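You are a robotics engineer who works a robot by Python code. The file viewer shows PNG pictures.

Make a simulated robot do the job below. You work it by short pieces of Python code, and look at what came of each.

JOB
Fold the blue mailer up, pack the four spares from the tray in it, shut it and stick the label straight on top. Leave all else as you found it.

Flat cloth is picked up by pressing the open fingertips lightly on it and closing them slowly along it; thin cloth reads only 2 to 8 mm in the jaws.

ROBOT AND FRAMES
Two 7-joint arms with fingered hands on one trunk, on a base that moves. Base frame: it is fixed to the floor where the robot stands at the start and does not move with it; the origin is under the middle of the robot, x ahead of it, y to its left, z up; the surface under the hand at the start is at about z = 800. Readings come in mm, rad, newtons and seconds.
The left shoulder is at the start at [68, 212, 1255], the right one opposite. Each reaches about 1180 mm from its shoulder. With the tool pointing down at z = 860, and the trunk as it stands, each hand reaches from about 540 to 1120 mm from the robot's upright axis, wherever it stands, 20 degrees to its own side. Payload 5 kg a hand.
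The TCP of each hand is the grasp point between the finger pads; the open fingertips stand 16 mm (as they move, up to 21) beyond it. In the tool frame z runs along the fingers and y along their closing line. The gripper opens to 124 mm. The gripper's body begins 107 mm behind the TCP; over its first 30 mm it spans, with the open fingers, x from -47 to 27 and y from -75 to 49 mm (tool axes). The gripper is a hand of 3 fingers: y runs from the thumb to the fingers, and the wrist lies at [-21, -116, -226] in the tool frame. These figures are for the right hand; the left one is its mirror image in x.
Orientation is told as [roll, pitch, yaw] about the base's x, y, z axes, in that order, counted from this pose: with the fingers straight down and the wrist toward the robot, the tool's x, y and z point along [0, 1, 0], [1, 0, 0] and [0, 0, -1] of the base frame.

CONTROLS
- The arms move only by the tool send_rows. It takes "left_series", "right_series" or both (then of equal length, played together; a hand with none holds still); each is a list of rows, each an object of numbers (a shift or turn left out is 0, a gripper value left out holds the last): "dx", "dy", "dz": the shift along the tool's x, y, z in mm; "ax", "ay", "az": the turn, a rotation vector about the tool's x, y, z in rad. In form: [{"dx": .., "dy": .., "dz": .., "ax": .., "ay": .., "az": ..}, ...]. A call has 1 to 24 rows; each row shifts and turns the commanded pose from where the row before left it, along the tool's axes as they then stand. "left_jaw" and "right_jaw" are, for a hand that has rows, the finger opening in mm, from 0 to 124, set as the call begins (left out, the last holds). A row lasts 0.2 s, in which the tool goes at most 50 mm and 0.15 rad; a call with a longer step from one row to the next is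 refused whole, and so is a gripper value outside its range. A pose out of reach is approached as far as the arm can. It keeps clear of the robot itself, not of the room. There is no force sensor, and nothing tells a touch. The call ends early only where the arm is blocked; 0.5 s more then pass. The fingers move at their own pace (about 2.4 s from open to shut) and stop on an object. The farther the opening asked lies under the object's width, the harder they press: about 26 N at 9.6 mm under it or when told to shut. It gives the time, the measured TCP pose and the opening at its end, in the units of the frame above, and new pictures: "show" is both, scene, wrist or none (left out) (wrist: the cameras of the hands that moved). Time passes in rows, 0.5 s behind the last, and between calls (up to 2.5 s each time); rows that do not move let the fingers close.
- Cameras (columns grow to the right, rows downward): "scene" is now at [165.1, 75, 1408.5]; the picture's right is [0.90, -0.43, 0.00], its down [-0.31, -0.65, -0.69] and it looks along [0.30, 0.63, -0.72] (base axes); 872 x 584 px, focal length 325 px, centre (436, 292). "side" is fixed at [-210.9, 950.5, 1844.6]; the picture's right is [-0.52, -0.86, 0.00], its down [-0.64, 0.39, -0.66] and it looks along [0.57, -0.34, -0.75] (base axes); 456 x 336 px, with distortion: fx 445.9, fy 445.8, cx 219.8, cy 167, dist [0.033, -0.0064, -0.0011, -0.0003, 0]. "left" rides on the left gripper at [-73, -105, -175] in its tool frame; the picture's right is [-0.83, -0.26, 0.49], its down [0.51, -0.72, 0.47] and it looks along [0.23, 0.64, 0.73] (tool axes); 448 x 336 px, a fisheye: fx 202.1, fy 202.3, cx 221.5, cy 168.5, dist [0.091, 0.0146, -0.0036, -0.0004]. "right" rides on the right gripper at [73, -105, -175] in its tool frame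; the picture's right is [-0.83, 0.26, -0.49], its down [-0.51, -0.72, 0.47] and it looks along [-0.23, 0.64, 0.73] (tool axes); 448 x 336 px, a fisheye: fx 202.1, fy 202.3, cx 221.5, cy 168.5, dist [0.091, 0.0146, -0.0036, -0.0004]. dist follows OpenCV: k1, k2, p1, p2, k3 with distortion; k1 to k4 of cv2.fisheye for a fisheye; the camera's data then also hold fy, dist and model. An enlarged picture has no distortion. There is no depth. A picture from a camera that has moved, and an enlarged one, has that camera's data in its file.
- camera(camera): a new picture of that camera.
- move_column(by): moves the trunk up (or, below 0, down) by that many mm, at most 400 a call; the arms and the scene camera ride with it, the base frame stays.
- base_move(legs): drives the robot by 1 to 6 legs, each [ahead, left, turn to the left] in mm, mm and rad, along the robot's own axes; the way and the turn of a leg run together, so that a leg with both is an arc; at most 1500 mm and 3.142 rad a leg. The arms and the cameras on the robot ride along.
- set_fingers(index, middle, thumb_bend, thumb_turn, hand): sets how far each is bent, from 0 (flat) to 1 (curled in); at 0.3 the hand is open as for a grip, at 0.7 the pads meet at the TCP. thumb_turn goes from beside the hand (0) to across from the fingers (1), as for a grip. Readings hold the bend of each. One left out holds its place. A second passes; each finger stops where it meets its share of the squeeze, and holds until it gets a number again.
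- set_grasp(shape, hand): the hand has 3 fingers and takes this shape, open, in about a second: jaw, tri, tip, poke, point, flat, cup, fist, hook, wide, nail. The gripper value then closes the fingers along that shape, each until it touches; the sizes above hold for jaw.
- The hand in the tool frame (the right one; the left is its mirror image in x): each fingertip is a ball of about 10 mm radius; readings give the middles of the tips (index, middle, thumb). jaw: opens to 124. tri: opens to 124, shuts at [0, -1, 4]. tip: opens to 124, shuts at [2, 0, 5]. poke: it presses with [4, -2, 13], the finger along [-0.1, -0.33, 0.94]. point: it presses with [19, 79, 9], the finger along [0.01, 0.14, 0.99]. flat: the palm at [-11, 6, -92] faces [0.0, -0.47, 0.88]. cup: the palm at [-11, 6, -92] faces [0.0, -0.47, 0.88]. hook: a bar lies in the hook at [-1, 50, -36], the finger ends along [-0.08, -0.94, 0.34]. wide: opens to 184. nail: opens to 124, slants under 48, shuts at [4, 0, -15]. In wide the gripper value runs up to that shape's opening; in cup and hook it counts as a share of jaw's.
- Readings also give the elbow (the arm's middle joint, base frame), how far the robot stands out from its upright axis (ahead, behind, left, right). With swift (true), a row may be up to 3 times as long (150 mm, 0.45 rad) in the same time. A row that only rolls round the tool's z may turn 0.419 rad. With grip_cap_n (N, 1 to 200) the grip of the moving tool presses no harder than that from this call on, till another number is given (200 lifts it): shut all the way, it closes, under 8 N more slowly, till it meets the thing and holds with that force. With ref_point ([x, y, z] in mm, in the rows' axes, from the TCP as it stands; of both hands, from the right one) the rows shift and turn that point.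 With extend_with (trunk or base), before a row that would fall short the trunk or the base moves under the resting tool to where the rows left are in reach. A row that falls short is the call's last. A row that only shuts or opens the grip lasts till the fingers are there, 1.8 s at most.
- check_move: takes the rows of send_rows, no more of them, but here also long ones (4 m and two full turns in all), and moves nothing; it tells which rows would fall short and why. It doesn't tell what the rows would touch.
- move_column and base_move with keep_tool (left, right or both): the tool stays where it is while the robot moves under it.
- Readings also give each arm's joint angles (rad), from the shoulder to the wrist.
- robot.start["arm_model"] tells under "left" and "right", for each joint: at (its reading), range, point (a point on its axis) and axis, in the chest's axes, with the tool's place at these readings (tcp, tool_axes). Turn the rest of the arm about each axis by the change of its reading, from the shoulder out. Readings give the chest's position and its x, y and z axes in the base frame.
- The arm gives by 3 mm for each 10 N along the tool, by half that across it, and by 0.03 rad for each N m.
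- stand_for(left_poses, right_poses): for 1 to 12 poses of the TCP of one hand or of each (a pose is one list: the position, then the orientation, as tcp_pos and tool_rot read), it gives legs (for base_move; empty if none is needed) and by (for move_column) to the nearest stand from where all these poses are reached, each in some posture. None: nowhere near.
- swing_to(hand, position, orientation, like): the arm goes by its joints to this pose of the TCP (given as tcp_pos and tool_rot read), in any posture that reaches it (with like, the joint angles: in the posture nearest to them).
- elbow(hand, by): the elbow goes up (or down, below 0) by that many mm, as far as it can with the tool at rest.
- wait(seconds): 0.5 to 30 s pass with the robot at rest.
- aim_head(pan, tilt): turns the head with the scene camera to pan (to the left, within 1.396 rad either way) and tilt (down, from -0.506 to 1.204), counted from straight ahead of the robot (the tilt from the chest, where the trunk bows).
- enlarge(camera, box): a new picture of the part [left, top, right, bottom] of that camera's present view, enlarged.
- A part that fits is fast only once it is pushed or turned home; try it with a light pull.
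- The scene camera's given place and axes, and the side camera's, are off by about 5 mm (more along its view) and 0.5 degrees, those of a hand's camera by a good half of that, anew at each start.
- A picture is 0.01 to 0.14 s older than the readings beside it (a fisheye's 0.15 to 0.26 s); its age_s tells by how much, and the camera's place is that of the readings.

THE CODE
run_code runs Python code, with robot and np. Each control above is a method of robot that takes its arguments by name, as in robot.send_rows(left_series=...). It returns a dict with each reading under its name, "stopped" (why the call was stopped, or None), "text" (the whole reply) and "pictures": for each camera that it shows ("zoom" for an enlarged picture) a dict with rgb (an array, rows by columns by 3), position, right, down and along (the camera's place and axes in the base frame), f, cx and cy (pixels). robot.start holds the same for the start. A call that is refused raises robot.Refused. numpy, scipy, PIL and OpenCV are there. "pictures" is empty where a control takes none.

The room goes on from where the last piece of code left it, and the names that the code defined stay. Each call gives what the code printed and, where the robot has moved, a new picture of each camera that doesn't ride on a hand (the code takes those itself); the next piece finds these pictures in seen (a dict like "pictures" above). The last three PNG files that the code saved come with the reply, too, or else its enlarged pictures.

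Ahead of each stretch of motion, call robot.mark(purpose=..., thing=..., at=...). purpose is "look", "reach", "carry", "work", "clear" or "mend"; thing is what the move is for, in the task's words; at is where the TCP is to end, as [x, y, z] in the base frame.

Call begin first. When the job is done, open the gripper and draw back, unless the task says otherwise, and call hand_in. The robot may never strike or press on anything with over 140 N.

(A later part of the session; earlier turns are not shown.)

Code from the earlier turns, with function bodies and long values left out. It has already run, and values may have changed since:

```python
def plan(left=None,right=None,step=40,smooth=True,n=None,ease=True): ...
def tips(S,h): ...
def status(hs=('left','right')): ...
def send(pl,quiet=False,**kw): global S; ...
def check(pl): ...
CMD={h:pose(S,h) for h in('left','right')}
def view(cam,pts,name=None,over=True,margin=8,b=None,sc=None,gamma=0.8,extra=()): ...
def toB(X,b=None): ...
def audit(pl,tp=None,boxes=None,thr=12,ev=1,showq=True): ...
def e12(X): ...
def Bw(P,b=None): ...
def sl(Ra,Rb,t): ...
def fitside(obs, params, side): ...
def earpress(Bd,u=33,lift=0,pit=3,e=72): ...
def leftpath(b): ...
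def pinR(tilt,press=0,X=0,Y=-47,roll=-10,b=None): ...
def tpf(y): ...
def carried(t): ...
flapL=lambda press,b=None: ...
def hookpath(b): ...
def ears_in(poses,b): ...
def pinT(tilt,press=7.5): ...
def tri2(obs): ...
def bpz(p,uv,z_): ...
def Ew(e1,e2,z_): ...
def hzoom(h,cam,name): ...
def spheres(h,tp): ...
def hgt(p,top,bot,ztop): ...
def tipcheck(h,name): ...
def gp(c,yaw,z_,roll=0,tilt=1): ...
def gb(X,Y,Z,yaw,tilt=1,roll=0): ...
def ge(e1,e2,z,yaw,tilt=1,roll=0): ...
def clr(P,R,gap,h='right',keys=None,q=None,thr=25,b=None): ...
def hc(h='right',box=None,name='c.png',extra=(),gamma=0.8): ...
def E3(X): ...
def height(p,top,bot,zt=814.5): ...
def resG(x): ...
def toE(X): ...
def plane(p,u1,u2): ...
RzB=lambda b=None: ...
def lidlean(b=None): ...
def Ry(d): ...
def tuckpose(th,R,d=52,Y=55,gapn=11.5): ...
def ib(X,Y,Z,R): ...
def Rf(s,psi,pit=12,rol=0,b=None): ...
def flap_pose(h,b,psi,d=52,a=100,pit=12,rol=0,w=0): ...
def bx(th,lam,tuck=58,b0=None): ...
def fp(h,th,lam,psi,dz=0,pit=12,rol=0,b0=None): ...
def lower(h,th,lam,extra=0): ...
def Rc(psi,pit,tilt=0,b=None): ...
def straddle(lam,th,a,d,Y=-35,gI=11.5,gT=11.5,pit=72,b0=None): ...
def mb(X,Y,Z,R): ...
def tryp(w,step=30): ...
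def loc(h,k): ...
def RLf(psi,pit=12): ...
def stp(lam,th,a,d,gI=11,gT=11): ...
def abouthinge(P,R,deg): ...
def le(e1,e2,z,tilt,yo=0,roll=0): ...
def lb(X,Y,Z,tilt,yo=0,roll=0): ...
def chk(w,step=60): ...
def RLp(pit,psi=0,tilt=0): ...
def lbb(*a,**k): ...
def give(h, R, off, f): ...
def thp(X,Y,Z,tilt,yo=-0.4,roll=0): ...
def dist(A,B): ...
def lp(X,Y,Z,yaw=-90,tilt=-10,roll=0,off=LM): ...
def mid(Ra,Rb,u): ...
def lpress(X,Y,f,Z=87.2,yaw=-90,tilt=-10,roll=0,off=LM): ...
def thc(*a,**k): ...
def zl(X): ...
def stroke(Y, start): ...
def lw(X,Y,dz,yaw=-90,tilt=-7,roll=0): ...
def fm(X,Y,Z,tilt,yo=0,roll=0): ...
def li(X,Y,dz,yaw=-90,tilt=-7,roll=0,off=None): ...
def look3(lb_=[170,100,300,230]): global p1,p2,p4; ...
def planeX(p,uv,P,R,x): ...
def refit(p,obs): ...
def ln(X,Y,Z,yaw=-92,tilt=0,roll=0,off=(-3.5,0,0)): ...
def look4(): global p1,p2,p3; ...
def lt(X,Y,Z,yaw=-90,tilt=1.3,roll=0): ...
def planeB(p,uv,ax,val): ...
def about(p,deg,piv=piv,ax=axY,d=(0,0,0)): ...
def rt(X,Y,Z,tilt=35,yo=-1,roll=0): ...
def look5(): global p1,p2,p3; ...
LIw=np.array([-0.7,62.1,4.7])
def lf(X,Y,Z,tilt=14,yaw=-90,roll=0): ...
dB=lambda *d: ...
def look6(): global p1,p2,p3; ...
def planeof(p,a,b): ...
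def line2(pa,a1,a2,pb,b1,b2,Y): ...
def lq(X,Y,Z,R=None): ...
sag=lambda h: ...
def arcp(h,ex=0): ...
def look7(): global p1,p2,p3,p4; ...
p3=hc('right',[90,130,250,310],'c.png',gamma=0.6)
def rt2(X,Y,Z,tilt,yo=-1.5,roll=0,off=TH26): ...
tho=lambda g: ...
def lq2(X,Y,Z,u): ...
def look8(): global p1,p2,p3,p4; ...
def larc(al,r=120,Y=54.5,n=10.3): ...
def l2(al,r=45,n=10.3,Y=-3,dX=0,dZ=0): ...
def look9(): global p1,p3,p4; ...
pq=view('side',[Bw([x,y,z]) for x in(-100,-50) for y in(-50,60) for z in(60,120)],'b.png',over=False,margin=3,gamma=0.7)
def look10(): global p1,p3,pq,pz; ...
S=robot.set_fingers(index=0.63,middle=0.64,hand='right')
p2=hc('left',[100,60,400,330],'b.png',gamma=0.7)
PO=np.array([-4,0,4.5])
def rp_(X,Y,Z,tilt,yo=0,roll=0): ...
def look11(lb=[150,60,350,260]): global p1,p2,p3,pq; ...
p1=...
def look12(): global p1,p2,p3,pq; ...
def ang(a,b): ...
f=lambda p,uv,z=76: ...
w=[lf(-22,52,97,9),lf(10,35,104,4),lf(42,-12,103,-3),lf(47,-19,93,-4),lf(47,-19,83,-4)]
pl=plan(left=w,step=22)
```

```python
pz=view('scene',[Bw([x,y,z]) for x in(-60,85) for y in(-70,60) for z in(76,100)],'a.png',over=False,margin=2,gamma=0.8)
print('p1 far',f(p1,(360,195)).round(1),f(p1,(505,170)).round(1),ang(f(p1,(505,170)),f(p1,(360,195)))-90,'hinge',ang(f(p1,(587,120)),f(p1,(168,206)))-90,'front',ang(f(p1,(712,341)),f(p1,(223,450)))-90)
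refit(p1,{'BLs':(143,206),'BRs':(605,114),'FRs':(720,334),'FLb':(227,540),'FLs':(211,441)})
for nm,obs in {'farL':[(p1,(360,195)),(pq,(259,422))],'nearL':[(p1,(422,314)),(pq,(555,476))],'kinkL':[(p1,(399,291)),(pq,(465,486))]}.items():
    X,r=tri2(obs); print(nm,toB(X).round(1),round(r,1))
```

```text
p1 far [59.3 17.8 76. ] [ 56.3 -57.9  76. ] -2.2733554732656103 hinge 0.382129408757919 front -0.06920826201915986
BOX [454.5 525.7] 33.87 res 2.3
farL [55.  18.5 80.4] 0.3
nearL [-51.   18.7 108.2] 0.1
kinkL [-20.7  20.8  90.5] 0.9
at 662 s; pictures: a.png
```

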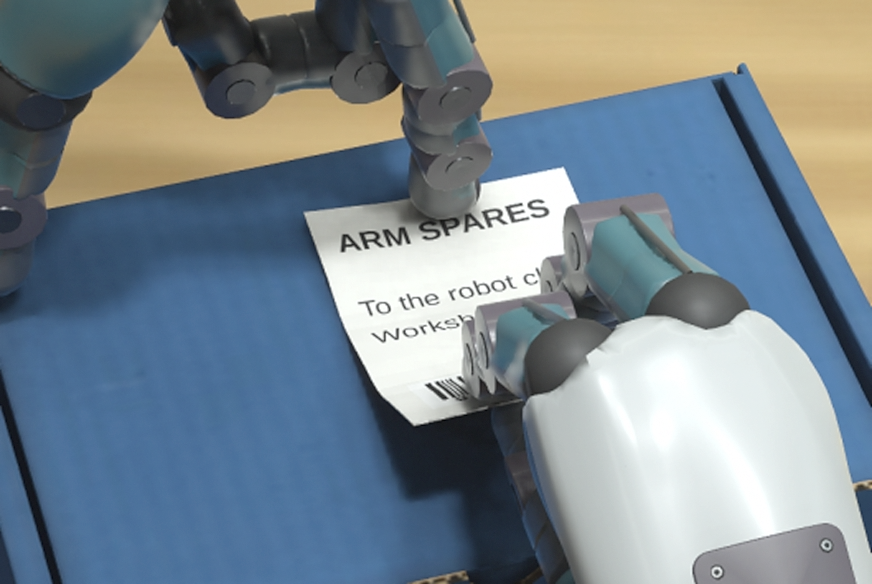

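```python
pz=view('scene',[Bw([x,y,z]) for x in(10,65) for y in(-62,26) for z in(76,82)],'a.png',over=False,margin=2,gamma=1.3)
p2=hc('left',[150,90,300,240],'b.png',gamma=1.0)
```

```text
at 662 s; pictures: a.png, b.png
```

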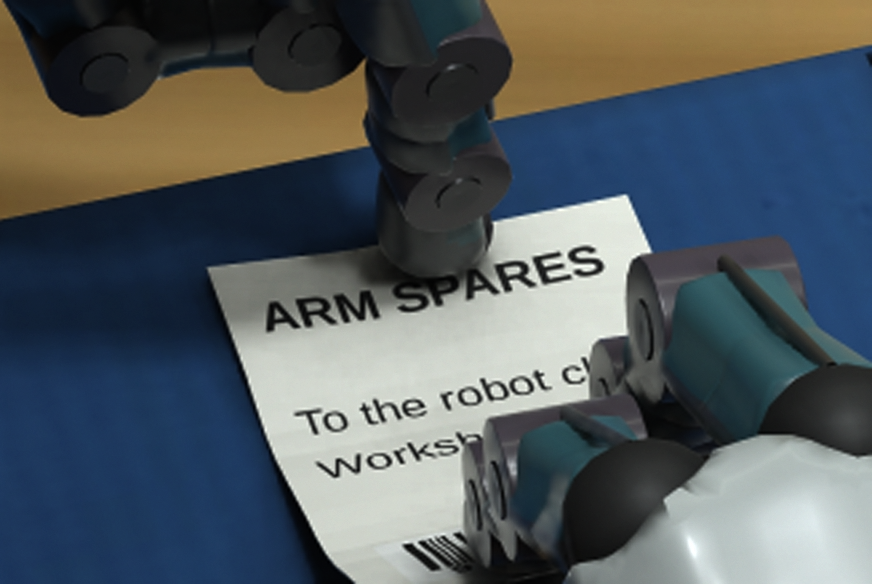

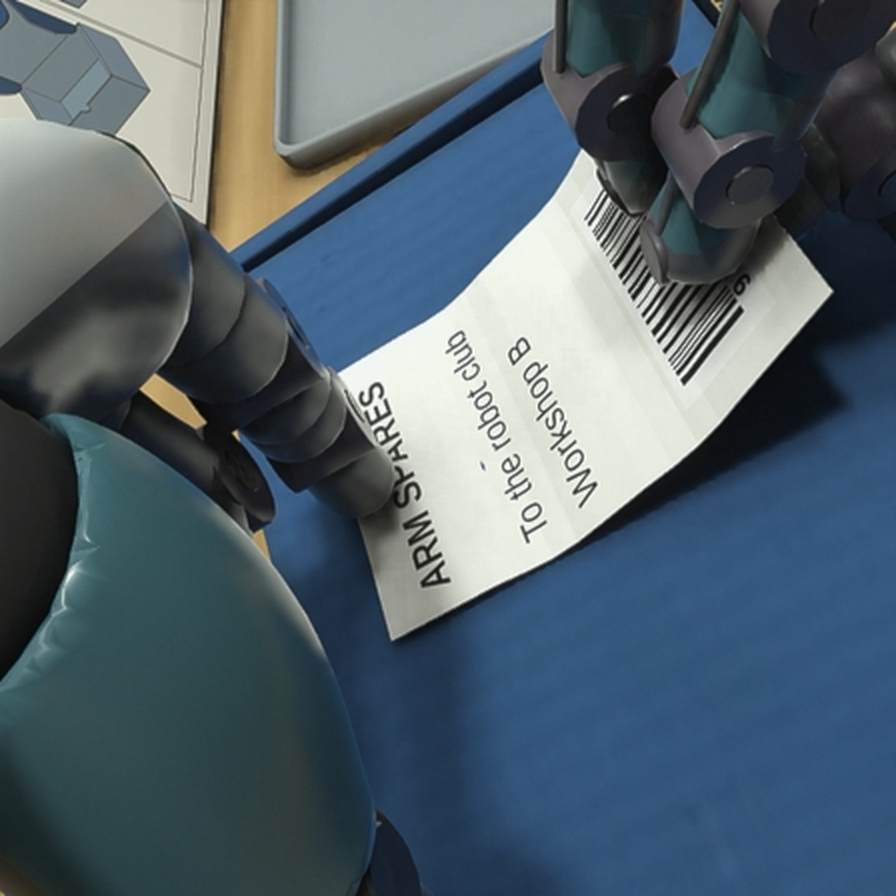

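```python
zt=lambda X: 87-0.026*(47-X)
def dabs(mk,pts,start,zt,deep=3,last_hold=True,hov=10):
    seq=[]; cur=np.array(start,float)
    seq.append(mk(cur[0],cur[1],zt(cur[0])+6))
    for i,(X,Y) in enumerate(pts):
        n=max(1,int(np.ceil(np.linalg.norm(np.array([X,Y])-cur)/32)))
        for k in range(1,n+1):
            c=cur+(np.array([X,Y])-cur)*k/n; seq.append(mk(c[0],c[1],zt(c[0])+hov+(2 if k<n else 0)))
        seq+=[mk(X,Y,zt(X)+3),mk(X,Y,zt(X)-deep),mk(X,Y,zt(X)-deep)]
        if not(last_hold and i==len(pts)-1): seq.append(mk(X,Y,zt(X)+6))
        cur=np.array([X,Y],float)
    return seq
mkL=lambda X,Y,Z: lf(X-1.5,Y,Z,-4)
sq=dabs(mkL,[(47,10),(47,-47),(10,-47),(10,10),(9,-19)],(48.5,-19),zt)
n=len(sq); r1=rp_(-43.5,-18,95.5,59,0)
rs=plan(right=[r1],n=6)['right']; rs=[CMD['right']]*6+rs; rs+=[rs[-1]]*(n-len(rs))
pl={'left':sq,'right':rs}; print(n); audit(pl,thr=-100,ev=3); check(pl)
```

```text
28
15 hands 29 index/middle
18 hands 30 index/middle
21 hands 29 index/index
24 hands 28 index/middle
27 hands 26 index/middle
left q end [ 1.58  0.56 -1.83  1.48  1.74 -0.68 -0.5 ] min margin 0.74 j 3 elb [  50.  882. 1285.]
right q end [ 0.12  0.24 -0.36  1.84  1.9   0.13 -1.71] min margin 0.64 j 2 elb [-113.   44.  897.]
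28 rows: every row is in reach
left fingertips at the last pose, as now bent (base frame): [[473.0, 517.0, 883.0], [449.0, 575.0, 950.0], [403.0, 621.0, 893.0]]
right fingertips at the last pose, as now bent (base frame): [[425.0, 497.0, 900.0], [438.0, 479.0, 902.0], [422.0, 487.0, 889.0]]
at 662 s; pictures: scene, side
```

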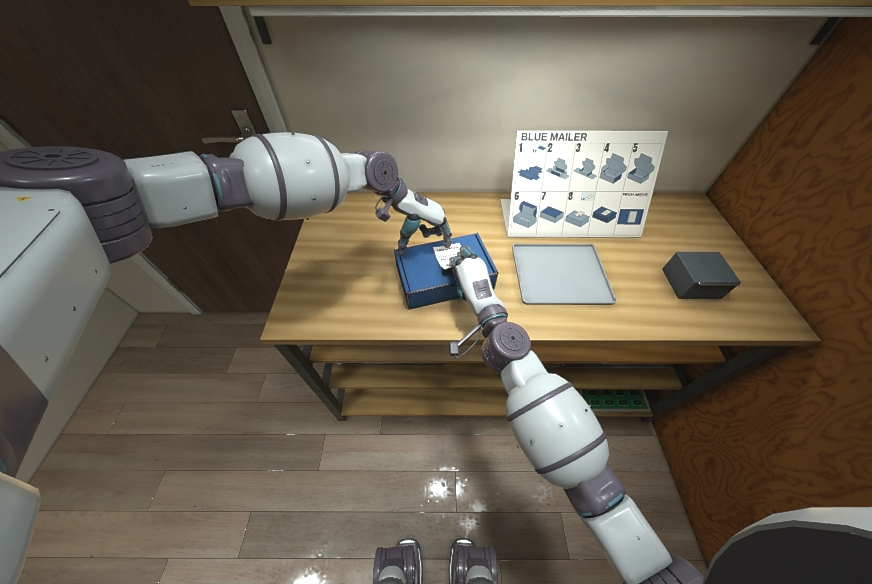

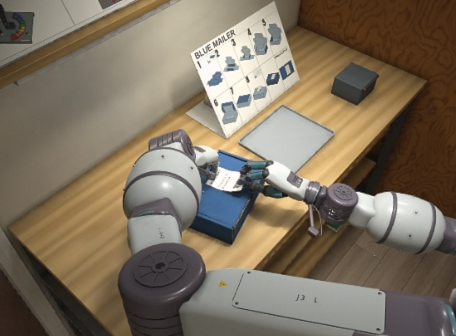

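```python
sq=dabs(mkL,[(47,10),(47,-47)],(48.5,-19),zt)
robot.mark(purpose='work',thing='label',at=sq[-1][0].round().tolist())
send({'left':sq}); print([toB(t).round(1) for t in tips(S,'left')])
def look13(lb=[130,70,330,270]):
    global p1,p2,pq
    p1=view('scene',[Bw([x,y,z]) for x in(-90,100) for y in(-135,135) for z in(0,120)],'a.png',over=False,margin=3,gamma=0.8)
    pq=view('side',[Bw([x,y,z]) for x in(-80,90) for y in(-125,50) for z in(70,120)],'b.png',over=False,margin=3,gamma=0.8)
    p2=hc('left',lb,'c.png',gamma=1.0)
look13()
```

```text
left P [485.4 564.7 894.8] err [-0.1 -0.2  0.7] [-0.5 -0.3 -0.1] gap 108.7 bend [0.35, 0.93, 0.35, 0.98] elb [75.2, 855.9, 1274.4] 
   tips [[519.2, 512.7, 886.6], [496.5, 571.9, 951.9], [449.8, 618.0, 894.8]] tool [[-0.8, 62.4, 4.5], [13.2, -3.2, -57.0], [0.1, -64.0, 3.8]] 
   q [1.555, 0.478, -1.778, 1.314, 1.82, -0.728, -0.623]
[array([ 46.5, -46.8,  86.1]), array([ 60.6,  15. , 151.4]), array([47.6, 79.3, 94.3])]
at 665 s; pictures: scene, side, a.png, b.png, c.png
```

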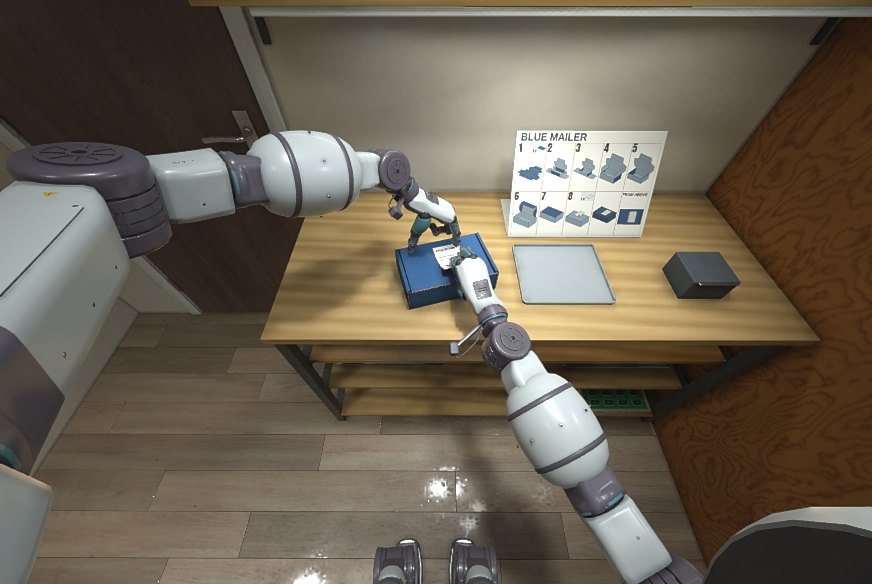

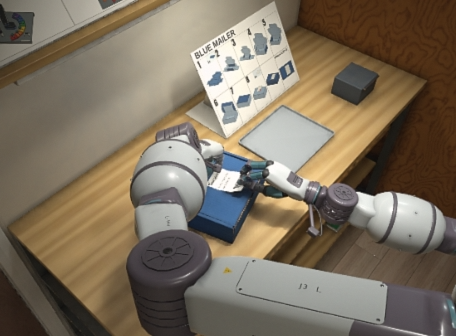

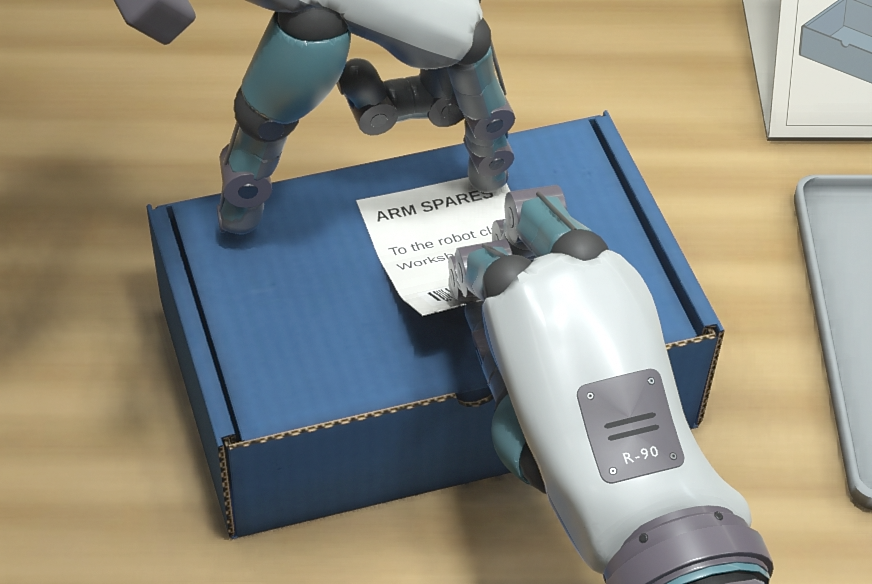

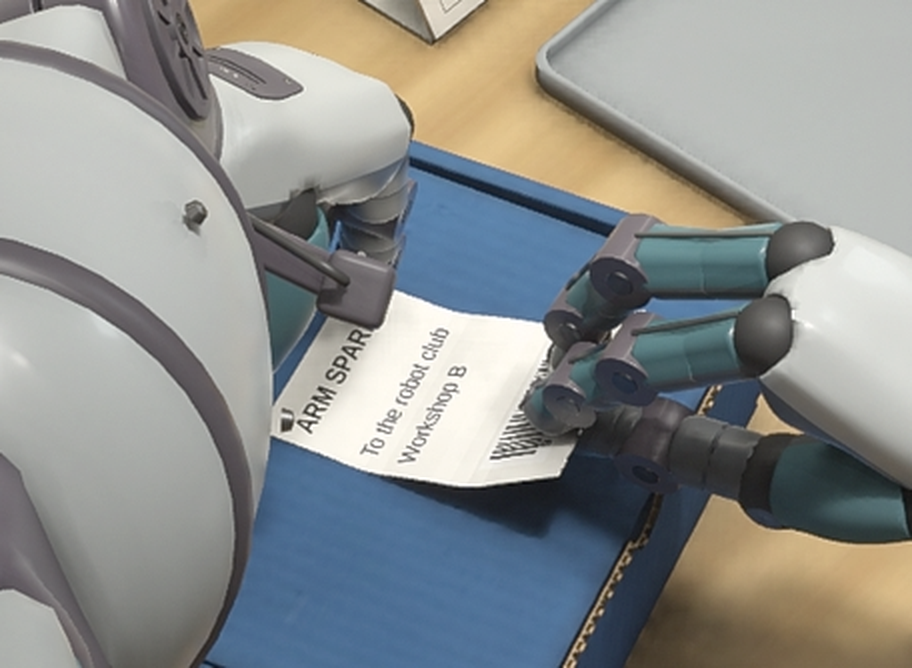

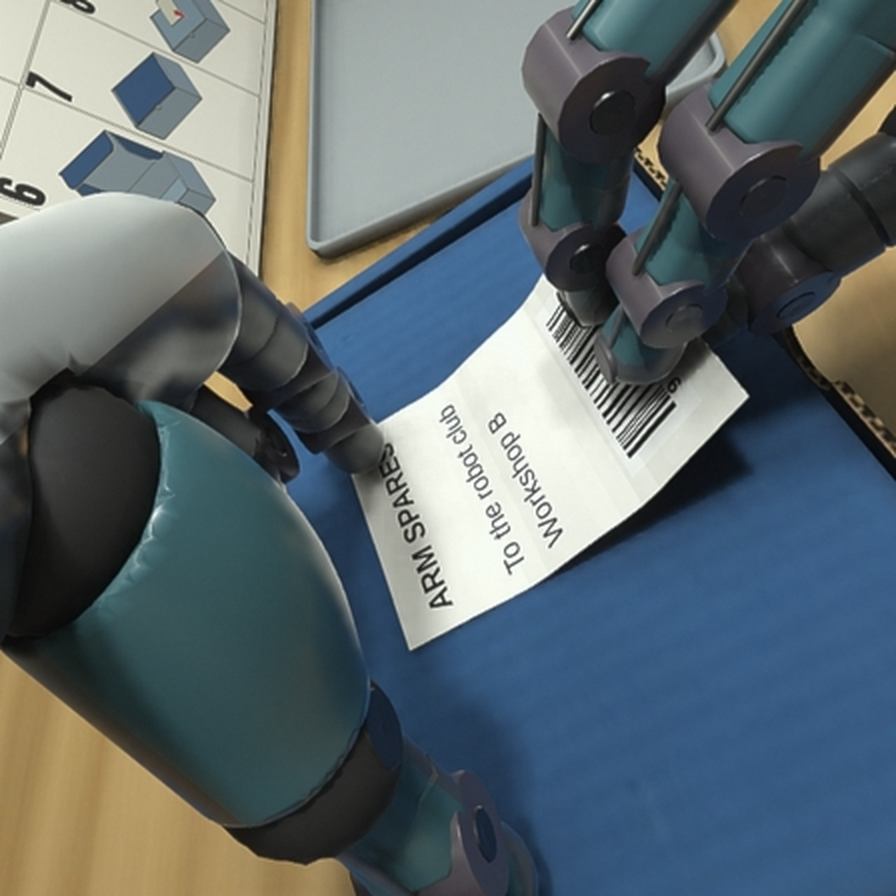

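```python
refit(p1,{'BLs':(147,205),'BRs':(608,111),'FRs':(724,330),'FLb':(233,540),'FLs':(218,440),'FRb':(698,427)})
print('p1 far',f(p1,(356,199)).round(1),f(p1,(468,178.5)).round(1),ang(f(p1,(468,178.5)),f(p1,(356,199)))-90,'hinge',ang(f(p1,(589,117)),f(p1,(171,205)))-90,'front',ang(f(p1,(715,338)),f(p1,(229,449)))-90)
for nm,obs in {'farL':[(p1,(356,199)),(p2,(410,651))],'nearL':[(p1,(422,316)),(p2,(749,397))],'kinkL':[(p1,(399,293)),(p2,(643,508))]}.items():
    X,r=tri2(obs); print(nm,toB(X).round(1),round(r,1))
print('p2 far edge',f(p2,(410,651)).round(1),f(p2,(353,478)).round(1),ang(f(p2,(353,478)),f(p2,(410,651)))-90,'left edge',ang(f(p2,(540,583)),f(p2,(410,651))),'right edge',ang(f(p2,(436,388)),f(p2,(377,424))),'lid right edge',ang(f(p2,(527,192)),f(p2,(314,329))))
pz=view('scene',[Bw([x,y,z]) for x in(10,85) for y in(-62,40) for z in(76,82)],'a.png',over=False,margin=2,gamma=1.2)
print(toB(CMD['right'][0]+CMD['right'][1]@PO),toB(CMD['left'][0]+CMD['left'][1]@LIw))
```

```text
BOX [456.1 524. ] 34.25 res 2.2
p1 far [57.  21.9 76. ] [ 54.9 -36.5  76. ] -2.01978386108361 hinge 0.26089810381282064 front -0.22722638090283453
farL [55.4 22.7 77.4] 0.4
nearL [-52.3  21.8 107.9] 0.0
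kinkL [-19.9  23.1  88.3] 0.6
p2 far edge [55.7 22.6 76. ] [ 55.9 -40.5  76. ] 0.19434396124424325 left edge -0.5444730511908371 right edge -0.5620275708007645 lid right edge -1.4712339305897568
[-41.09 -14.88 104.  ] [ 46.25 -44.34  84.6 ]
at 665 s; pictures: a.png
```

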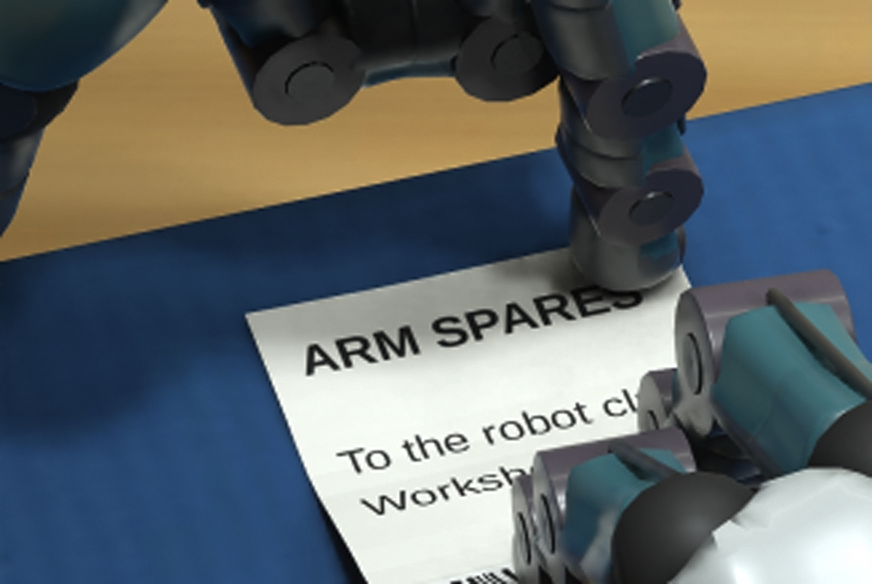

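```python
sq=dabs(mkL,[(10,-15.5)],(47.7,-44.3),zt,deep=4.5,hov=12)
sq=sq[:3]+[mkL(10,-15.5,zt(10)+8)]+sq[3:]
P,R=CMD['right']; rs=plan(right=[(P+dB(-2.7,0,-8.5),R)],n=4)['right']; rs+=[rs[-1]]*(len(sq)-len(rs))
robot.mark(purpose='work',thing='label',at=sq[-1][0].round().tolist())
send({'left':sq,'right':rs}); print([toB(t).round(1) for t in tips(S,'left')],[toB(t).round(1) for t in tips(S,'right')])
look13()
```

```text
left P [439.  568.6 893.8] err [ 0.4 -0.1  2.1] [-0.6 -0.5 -0.2] gap 105.9 bend [0.36, 0.93, 0.35, 0.98] elb [50.9, 883.9, 1284.7] 
   tips [[473.1, 516.8, 885.8], [449.9, 575.9, 950.9], [403.2, 621.8, 893.7]] tool [[-0.8, 62.4, 4.5], [13.2, -3.2, -57.0], [0.1, -64.0, 3.8]] 
   q [1.578, 0.565, -1.826, 1.478, 1.744, -0.67, -0.515]
right P [422.8 489.1 896.9] err [-0.1  0.9 -1.4] [-0.1  0.3 -0.2] gap 0.1 bend [0.71, 0.71, 0.7, 1.0] elb [-110.9, 41.7, 897.4] 
   tips [[424.9, 498.5, 898.5], [436.6, 479.9, 900.8], [420.9, 487.8, 888.1]] tool [[6.7, 5.0, 5.1], [-15.3, 6.7, 3.5], [-0.1, -8.7, 2.6]] 
   q [0.119, 0.244, -0.368, 1.84, 1.899, 0.143, -1.707]
[array([ 10. , -15.5,  85.3]), array([ 24.1,  46.4, 150.4]), array([ 11.2, 110.6,  93.2])] [array([-40.2,  -3.5,  98. ]), array([-40.9, -25.5, 100.3]), array([-49.5, -10.1,  87.6])]
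at 666 s; pictures: scene, side, a.png, b.png, c.png
```

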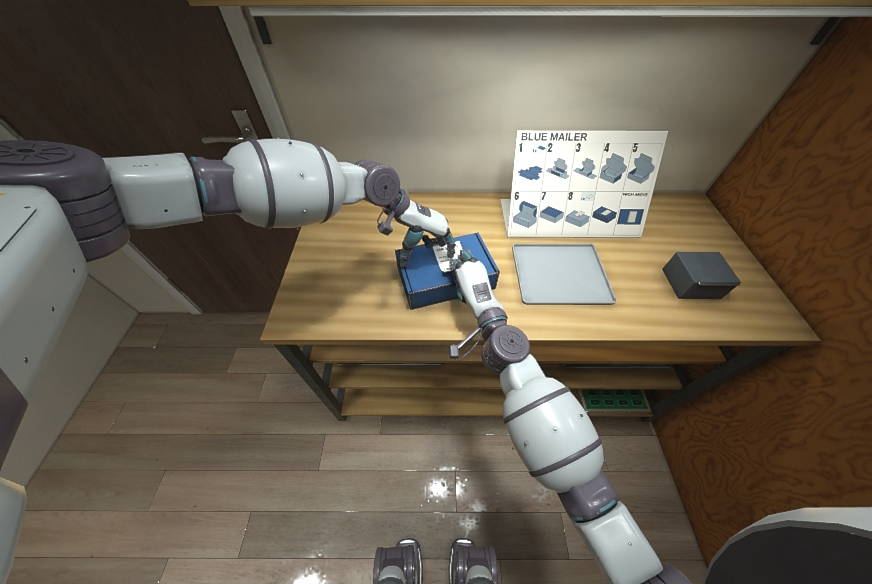

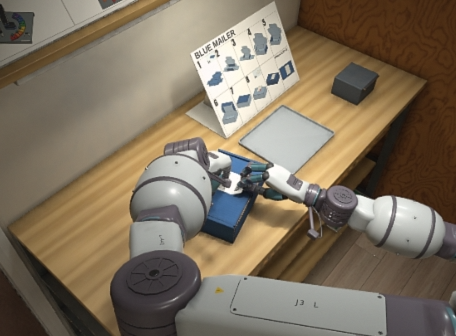

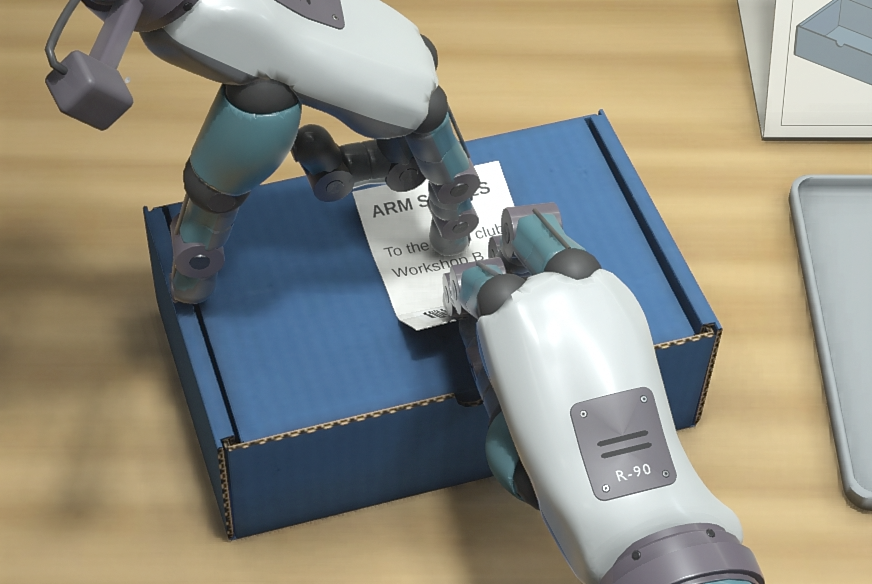

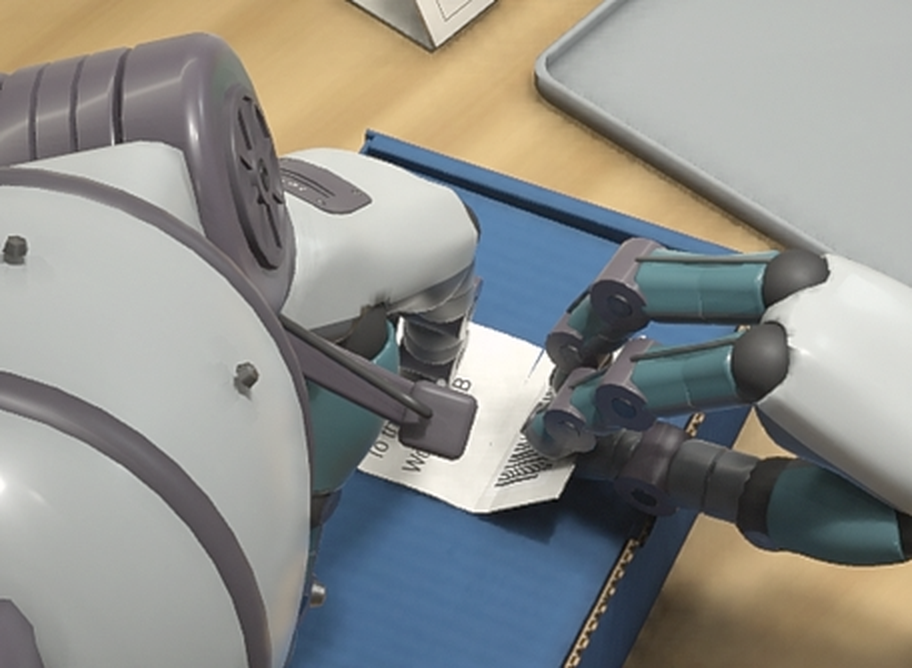

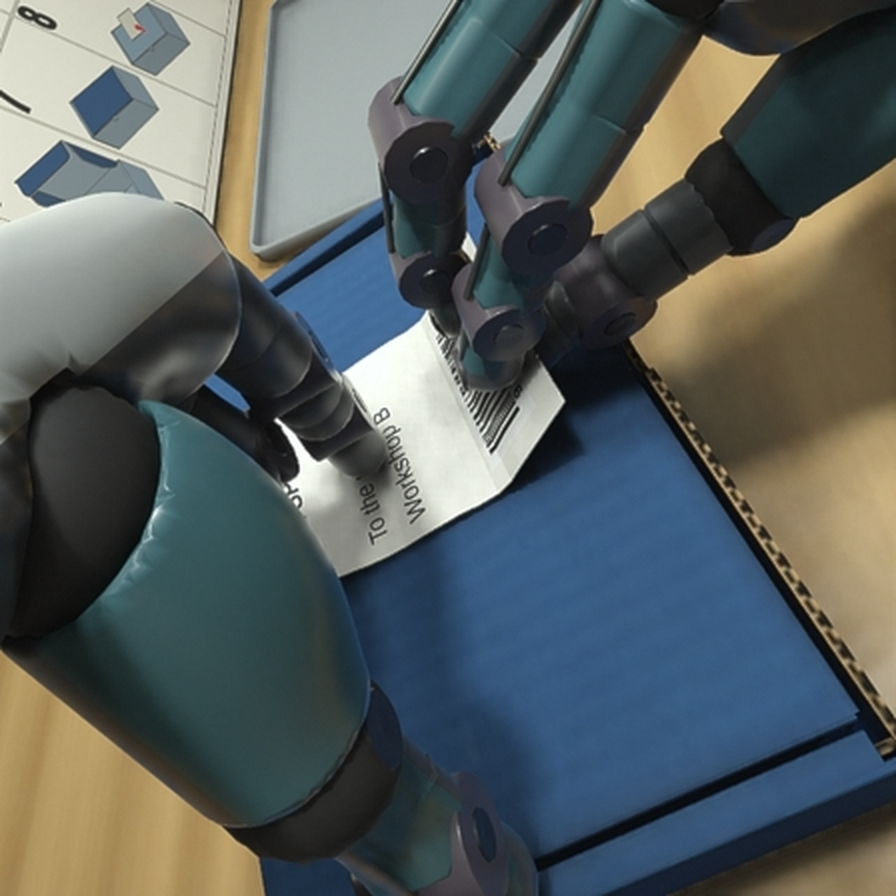

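```python
refit(p1,{'BLs':(143,207),'BRs':(603,110),'FRs':(722,328),'FLb':(231,541),'FLs':(217,442),'FRb':(696,424)})
print('farR',f(p1,(498,161)).round(1),'right edge',f(p1,(514,205)).round(1),'left edge',f(p1,(355,197)).round(1),f(p1,(398,320)).round(1),ang(f(p1,(398,320)),f(p1,(355,197))),'hinge',f(p1,(584,116)).round(1),f(p1,(168,207)).round(1))
for nm,obs in {'nearL':[(p1,(416,331)),(p2,(566,401))],'kinkL':[(p1,(398,320)),(p2,(502,495))]}.items():
    X,r=tri2(obs); print(nm,toB(X).round(1),round(r,1))
print('p2 left edge',f(p2,(342,577)).round(1),f(p2,(502,495)).round(1),'right edge',f(p2,(344,371)).round(1),f(p2,(426,318)).round(1))
print([toB(t).round(1) for t in tips(S,'right')])
```

```text
BOX [456.8 522.8] 34.78 res 2.0
farR [ 61.4 -57.1  76. ] right edge [ 29.7 -54.5  76. ] left edge [58.1 20.  76. ] [-25.6  23.6  76. ] -2.4291412610224783 hinge [  79.7 -111.    76. ] [ 78.5 111.5  76. ]
nearL [-54.5  24.5 100.8] 0.1
kinkL [-24.3  23.2  74.2] 0.1
p2 left edge [31.2 21.3 76. ] [-24.6  24.4  76. ] right edge [  8.1 -52.3  76. ] [-26.7 -52.1  76. ]
[array([-40.1,  -1.8,  98. ]), array([-41. , -23.8, 100.3]), array([-49.5,  -8.3,  87.6])]
at 666 s; pictures: none, as the robot has not moved
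```

```python
pv=tips(S,'left')[0]
g=about(CMD['right'],2.6,pv,[0,0,1])
robot.mark(purpose='work',thing='label',at=g[0].round().tolist())
send(plan(right=[g],n=3))
look13()
```

```text
right P [424.3 484.9 896.9] err [ 0.1 -1.1 -1.4] [-0.1  0.4 -0.3] gap 0.1 bend [0.71, 0.71, 0.7, 1.0] elb [-100.2, 30.1, 900.9] 
   tips [[424.7, 495.4, 898.9], [438.2, 477.4, 900.9], [422.2, 484.9, 887.5]] tool [[8.2, 5.1, 4.5], [-14.2, 7.0, 3.7], [1.2, -8.9, 3.4]] 
   q [0.133, 0.281, -0.374, 1.836, 1.922, 0.11, -1.688]
at 667 s; pictures: scene, side, a.png, b.png, c.png
```

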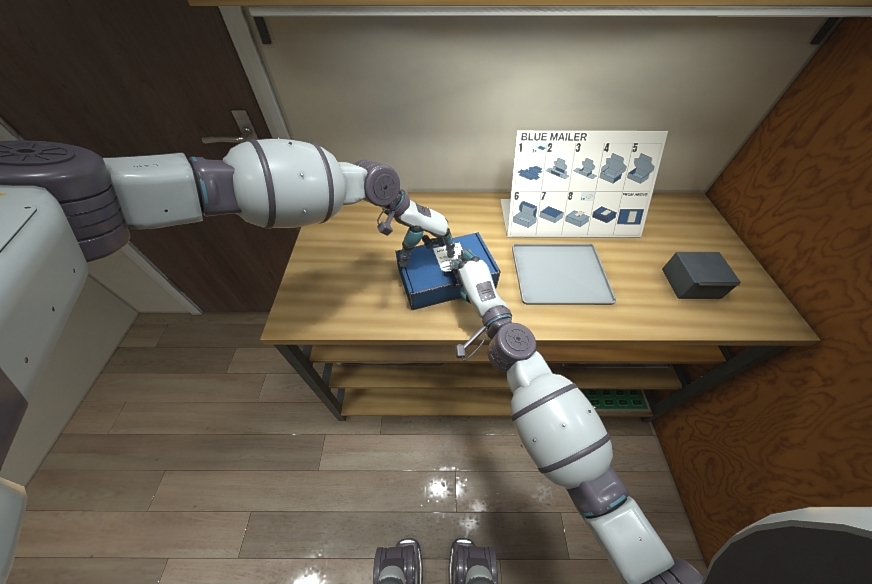

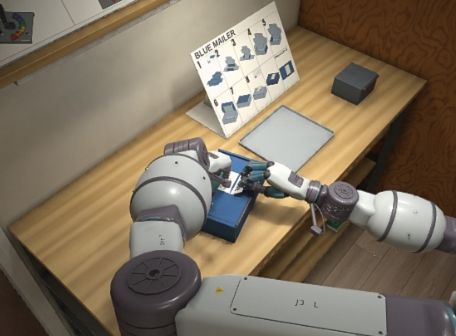

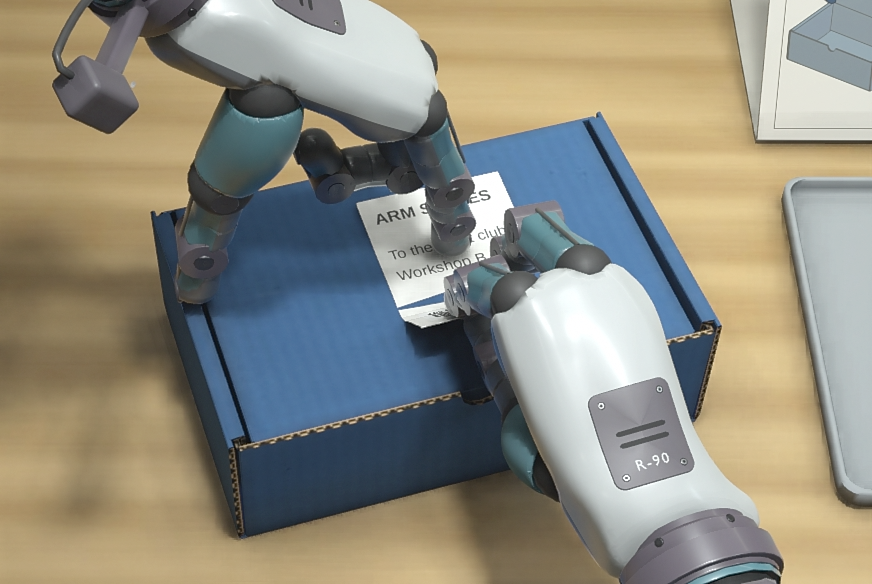

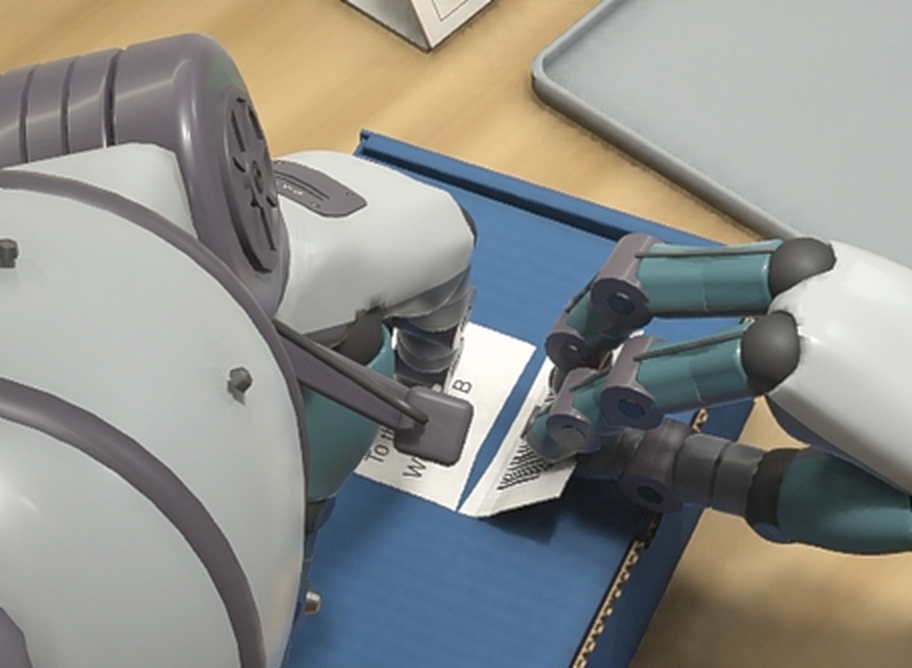

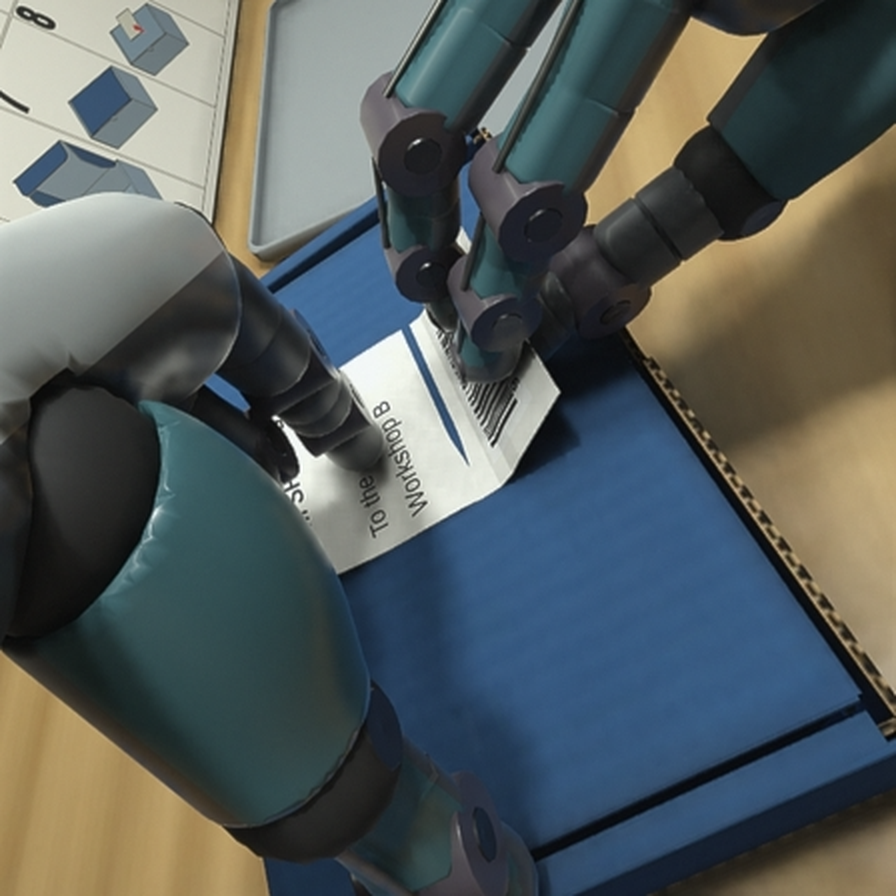

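```python
refit(p1,{'BLs':(151,212),'BRs':(601,112),'FRs':(722,324),'FLb':(242,540),'FLs':(229,441),'FRb':(697,420)})
print('far',f(p1,(357,203)).round(1),f(p1,(498,171)).round(1),ang(f(p1,(498,171)),f(p1,(357,203)))-90,'left edge',f(p1,(397,308)).round(1),ang(f(p1,(397,308)),f(p1,(357,203))),'hinge',f(p1,(582,119)).round(1),f(p1,(172,210)).round(1))
for nm,obs in {'nearL':[(p1,(422,328)),(p2,(561,391))],'kinkL':[(p1,(404,319)),(p2,(505,484))]}.items():
    X,r=tri2(obs); print(nm,toB(X).round(1),round(r,1))
print('stripe',f(p2,(403,328)).round(1),f(p2,(411,323)).round(1),f(p2,(468,465)).round(1),f(pq,(536,346)).round(1),f(pq,(546,352)).round(1),f(pq,(457,511)).round(1))
print([toB(t).round(1) for t in tips(S,'right')],[toB(t).round(1) for t in tips(S,'left')])
pz=view('scene',[Bw([x,y,z]) for x in(-60,70) for y in(-62,40) for z in(76,100)],'a.png',over=False,margin=2,gamma=1.2)
p2=hc('left',[190,120,280,210],'b.png',gamma=1.2)
p3=hc('right',[170,150,270,250],'c.png',gamma=0.7)
```

```text
BOX [457.3 520.4] 35.57 res 2.6
far [56.4 21.9 76. ] [ 56.2 -54.6  76. ] -0.15308335477257629 left edge [-17.1  24.5  76. ] -1.9987943044894296 hinge [  79.2 -110.5   76. ] [ 80.2 113.1  76. ]
nearL [-53.5  24.7 101.6] 0.2
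kinkL [-25.4  24.   76.2] 0.5
stripe [-17.8 -51.4  76. ] [-21.1 -51.3  76. ] [-18.1  12.1  76. ] [-14.3 -52.2  76. ] [-18.4 -51.   76. ] [-17.2  24.4  76. ]
[array([-41. ,  -1.4,  98.4]), array([-40.5, -23.8, 100.4]), array([-49.2,  -8.5,  87. ])] [array([ 11.2, -12.8,  84.8]), array([ 26.2,  49.3, 150.1]), array([ 14.8, 113.8,  92.9])]
at 667 s; pictures: a.png, b.png, c.png
```

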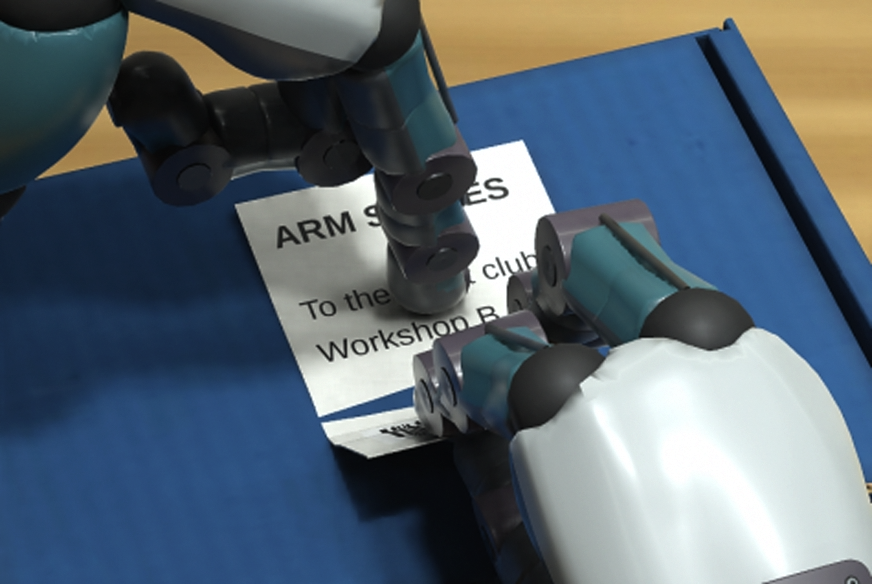

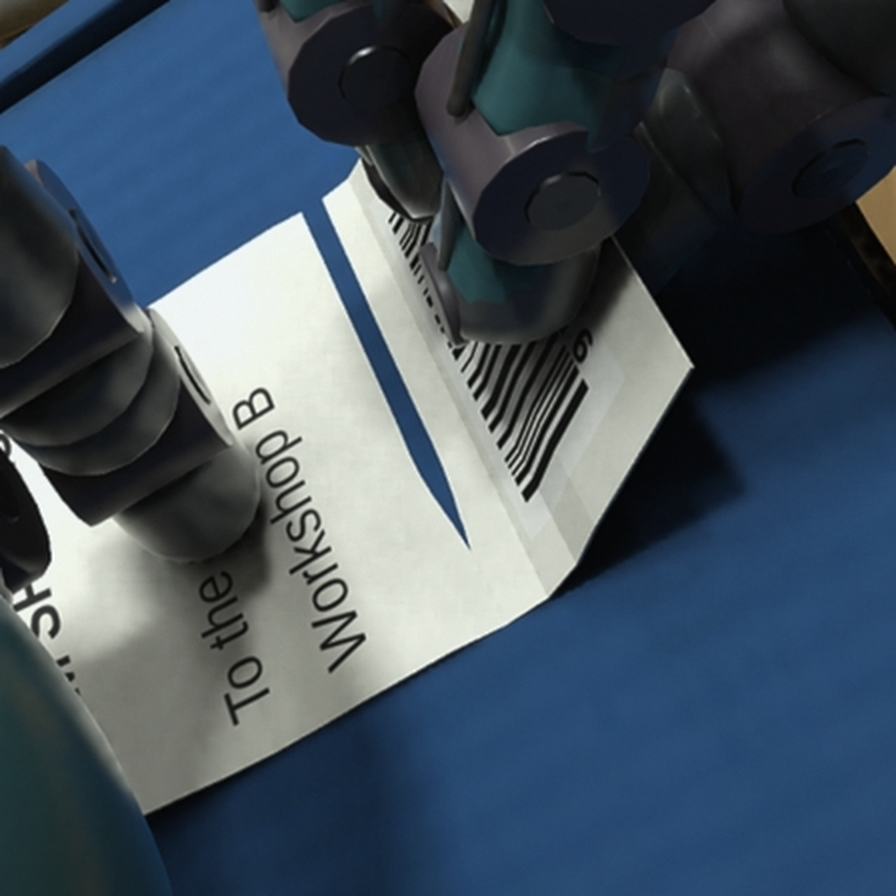

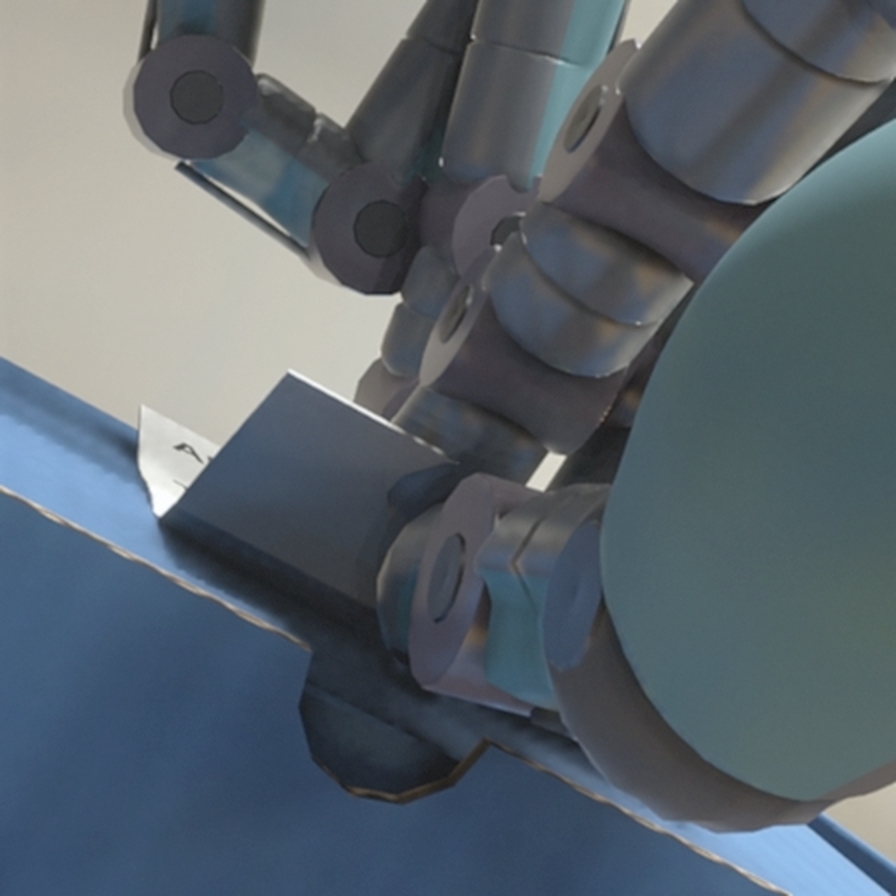

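```python
X,r=tri2([(pz,(234,204)),(p3,(142,405))]); print('farL',toB(X).round(1),r)
robot.mark(purpose='clear',thing='label',at=CMD['right'][0].round().tolist())
S=robot.set_fingers(index=0.55,middle=0.55,hand='right'); status()
print([toB(t).round(1) for t in tips(S,'right')],[toB(t).round(1) for t in tips(S,'left')])
def look14():
    global p1,p2,p3
    p1=view('scene',[Bw([x,y,z]) for x in(-90,100) for y in(-135,135) for z in(0,120)],'a.png',over=False,margin=3,gamma=0.9)
    p2=hc('left',[170,100,300,230],'b.png',gamma=1.1)
    p3=hc('right',[150,130,290,270],'c.png',gamma=0.7)
look14()
```

```text
farL [51.6 24.  81.4] 0.02389562854596583
left P [439.9 569.7 894.4] err [1.3 1.  2.7] [-0.6 -0.5 -0.2] gap 106.7 bend [0.35, 0.93, 0.35, 0.98] elb [50.9, 883.9, 1284.7] 
   tips [[474.8, 517.8, 886.2], [450.8, 577.0, 951.5], [404.1, 622.9, 894.3]] tool [[-0.2, 62.9, 4.6], [13.2, -3.2, -57.0], [0.1, -64.0, 3.8]] 
   q [1.578, 0.565, -1.826, 1.478, 1.744, -0.668, -0.515]
right P [424.1 484.9 897.4] err [-0.1 -1.1 -0.9] [-0.1  0.3 -0.2] gap 24.1 bend [0.57, 0.57, 0.71, 1.0] elb [-100.2, 30.1, 900.9] 
   tips [[434.2, 504.1, 917.9], [448.5, 483.5, 920.4], [422.1, 483.7, 887.4]] tool [[9.6, 27.6, 6.0], [-15.5, 29.5, 4.2], [0.2, -9.8, 3.2]] 
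   q [0.133, 0.281, -0.374, 1.836, 1.922, 0.108, -1.688]
[array([-28.2,   0.2, 117.4]), array([-28.5, -24.9, 119.9]), array([-50. ,  -9.4,  86.9])] [array([ 12.7, -12.3,  85.7]), array([ 27.7,  49.8, 151. ]), array([ 16.3, 114.3,  93.8])]
at 669 s; pictures: scene, side, a.png, b.png, c.png
```

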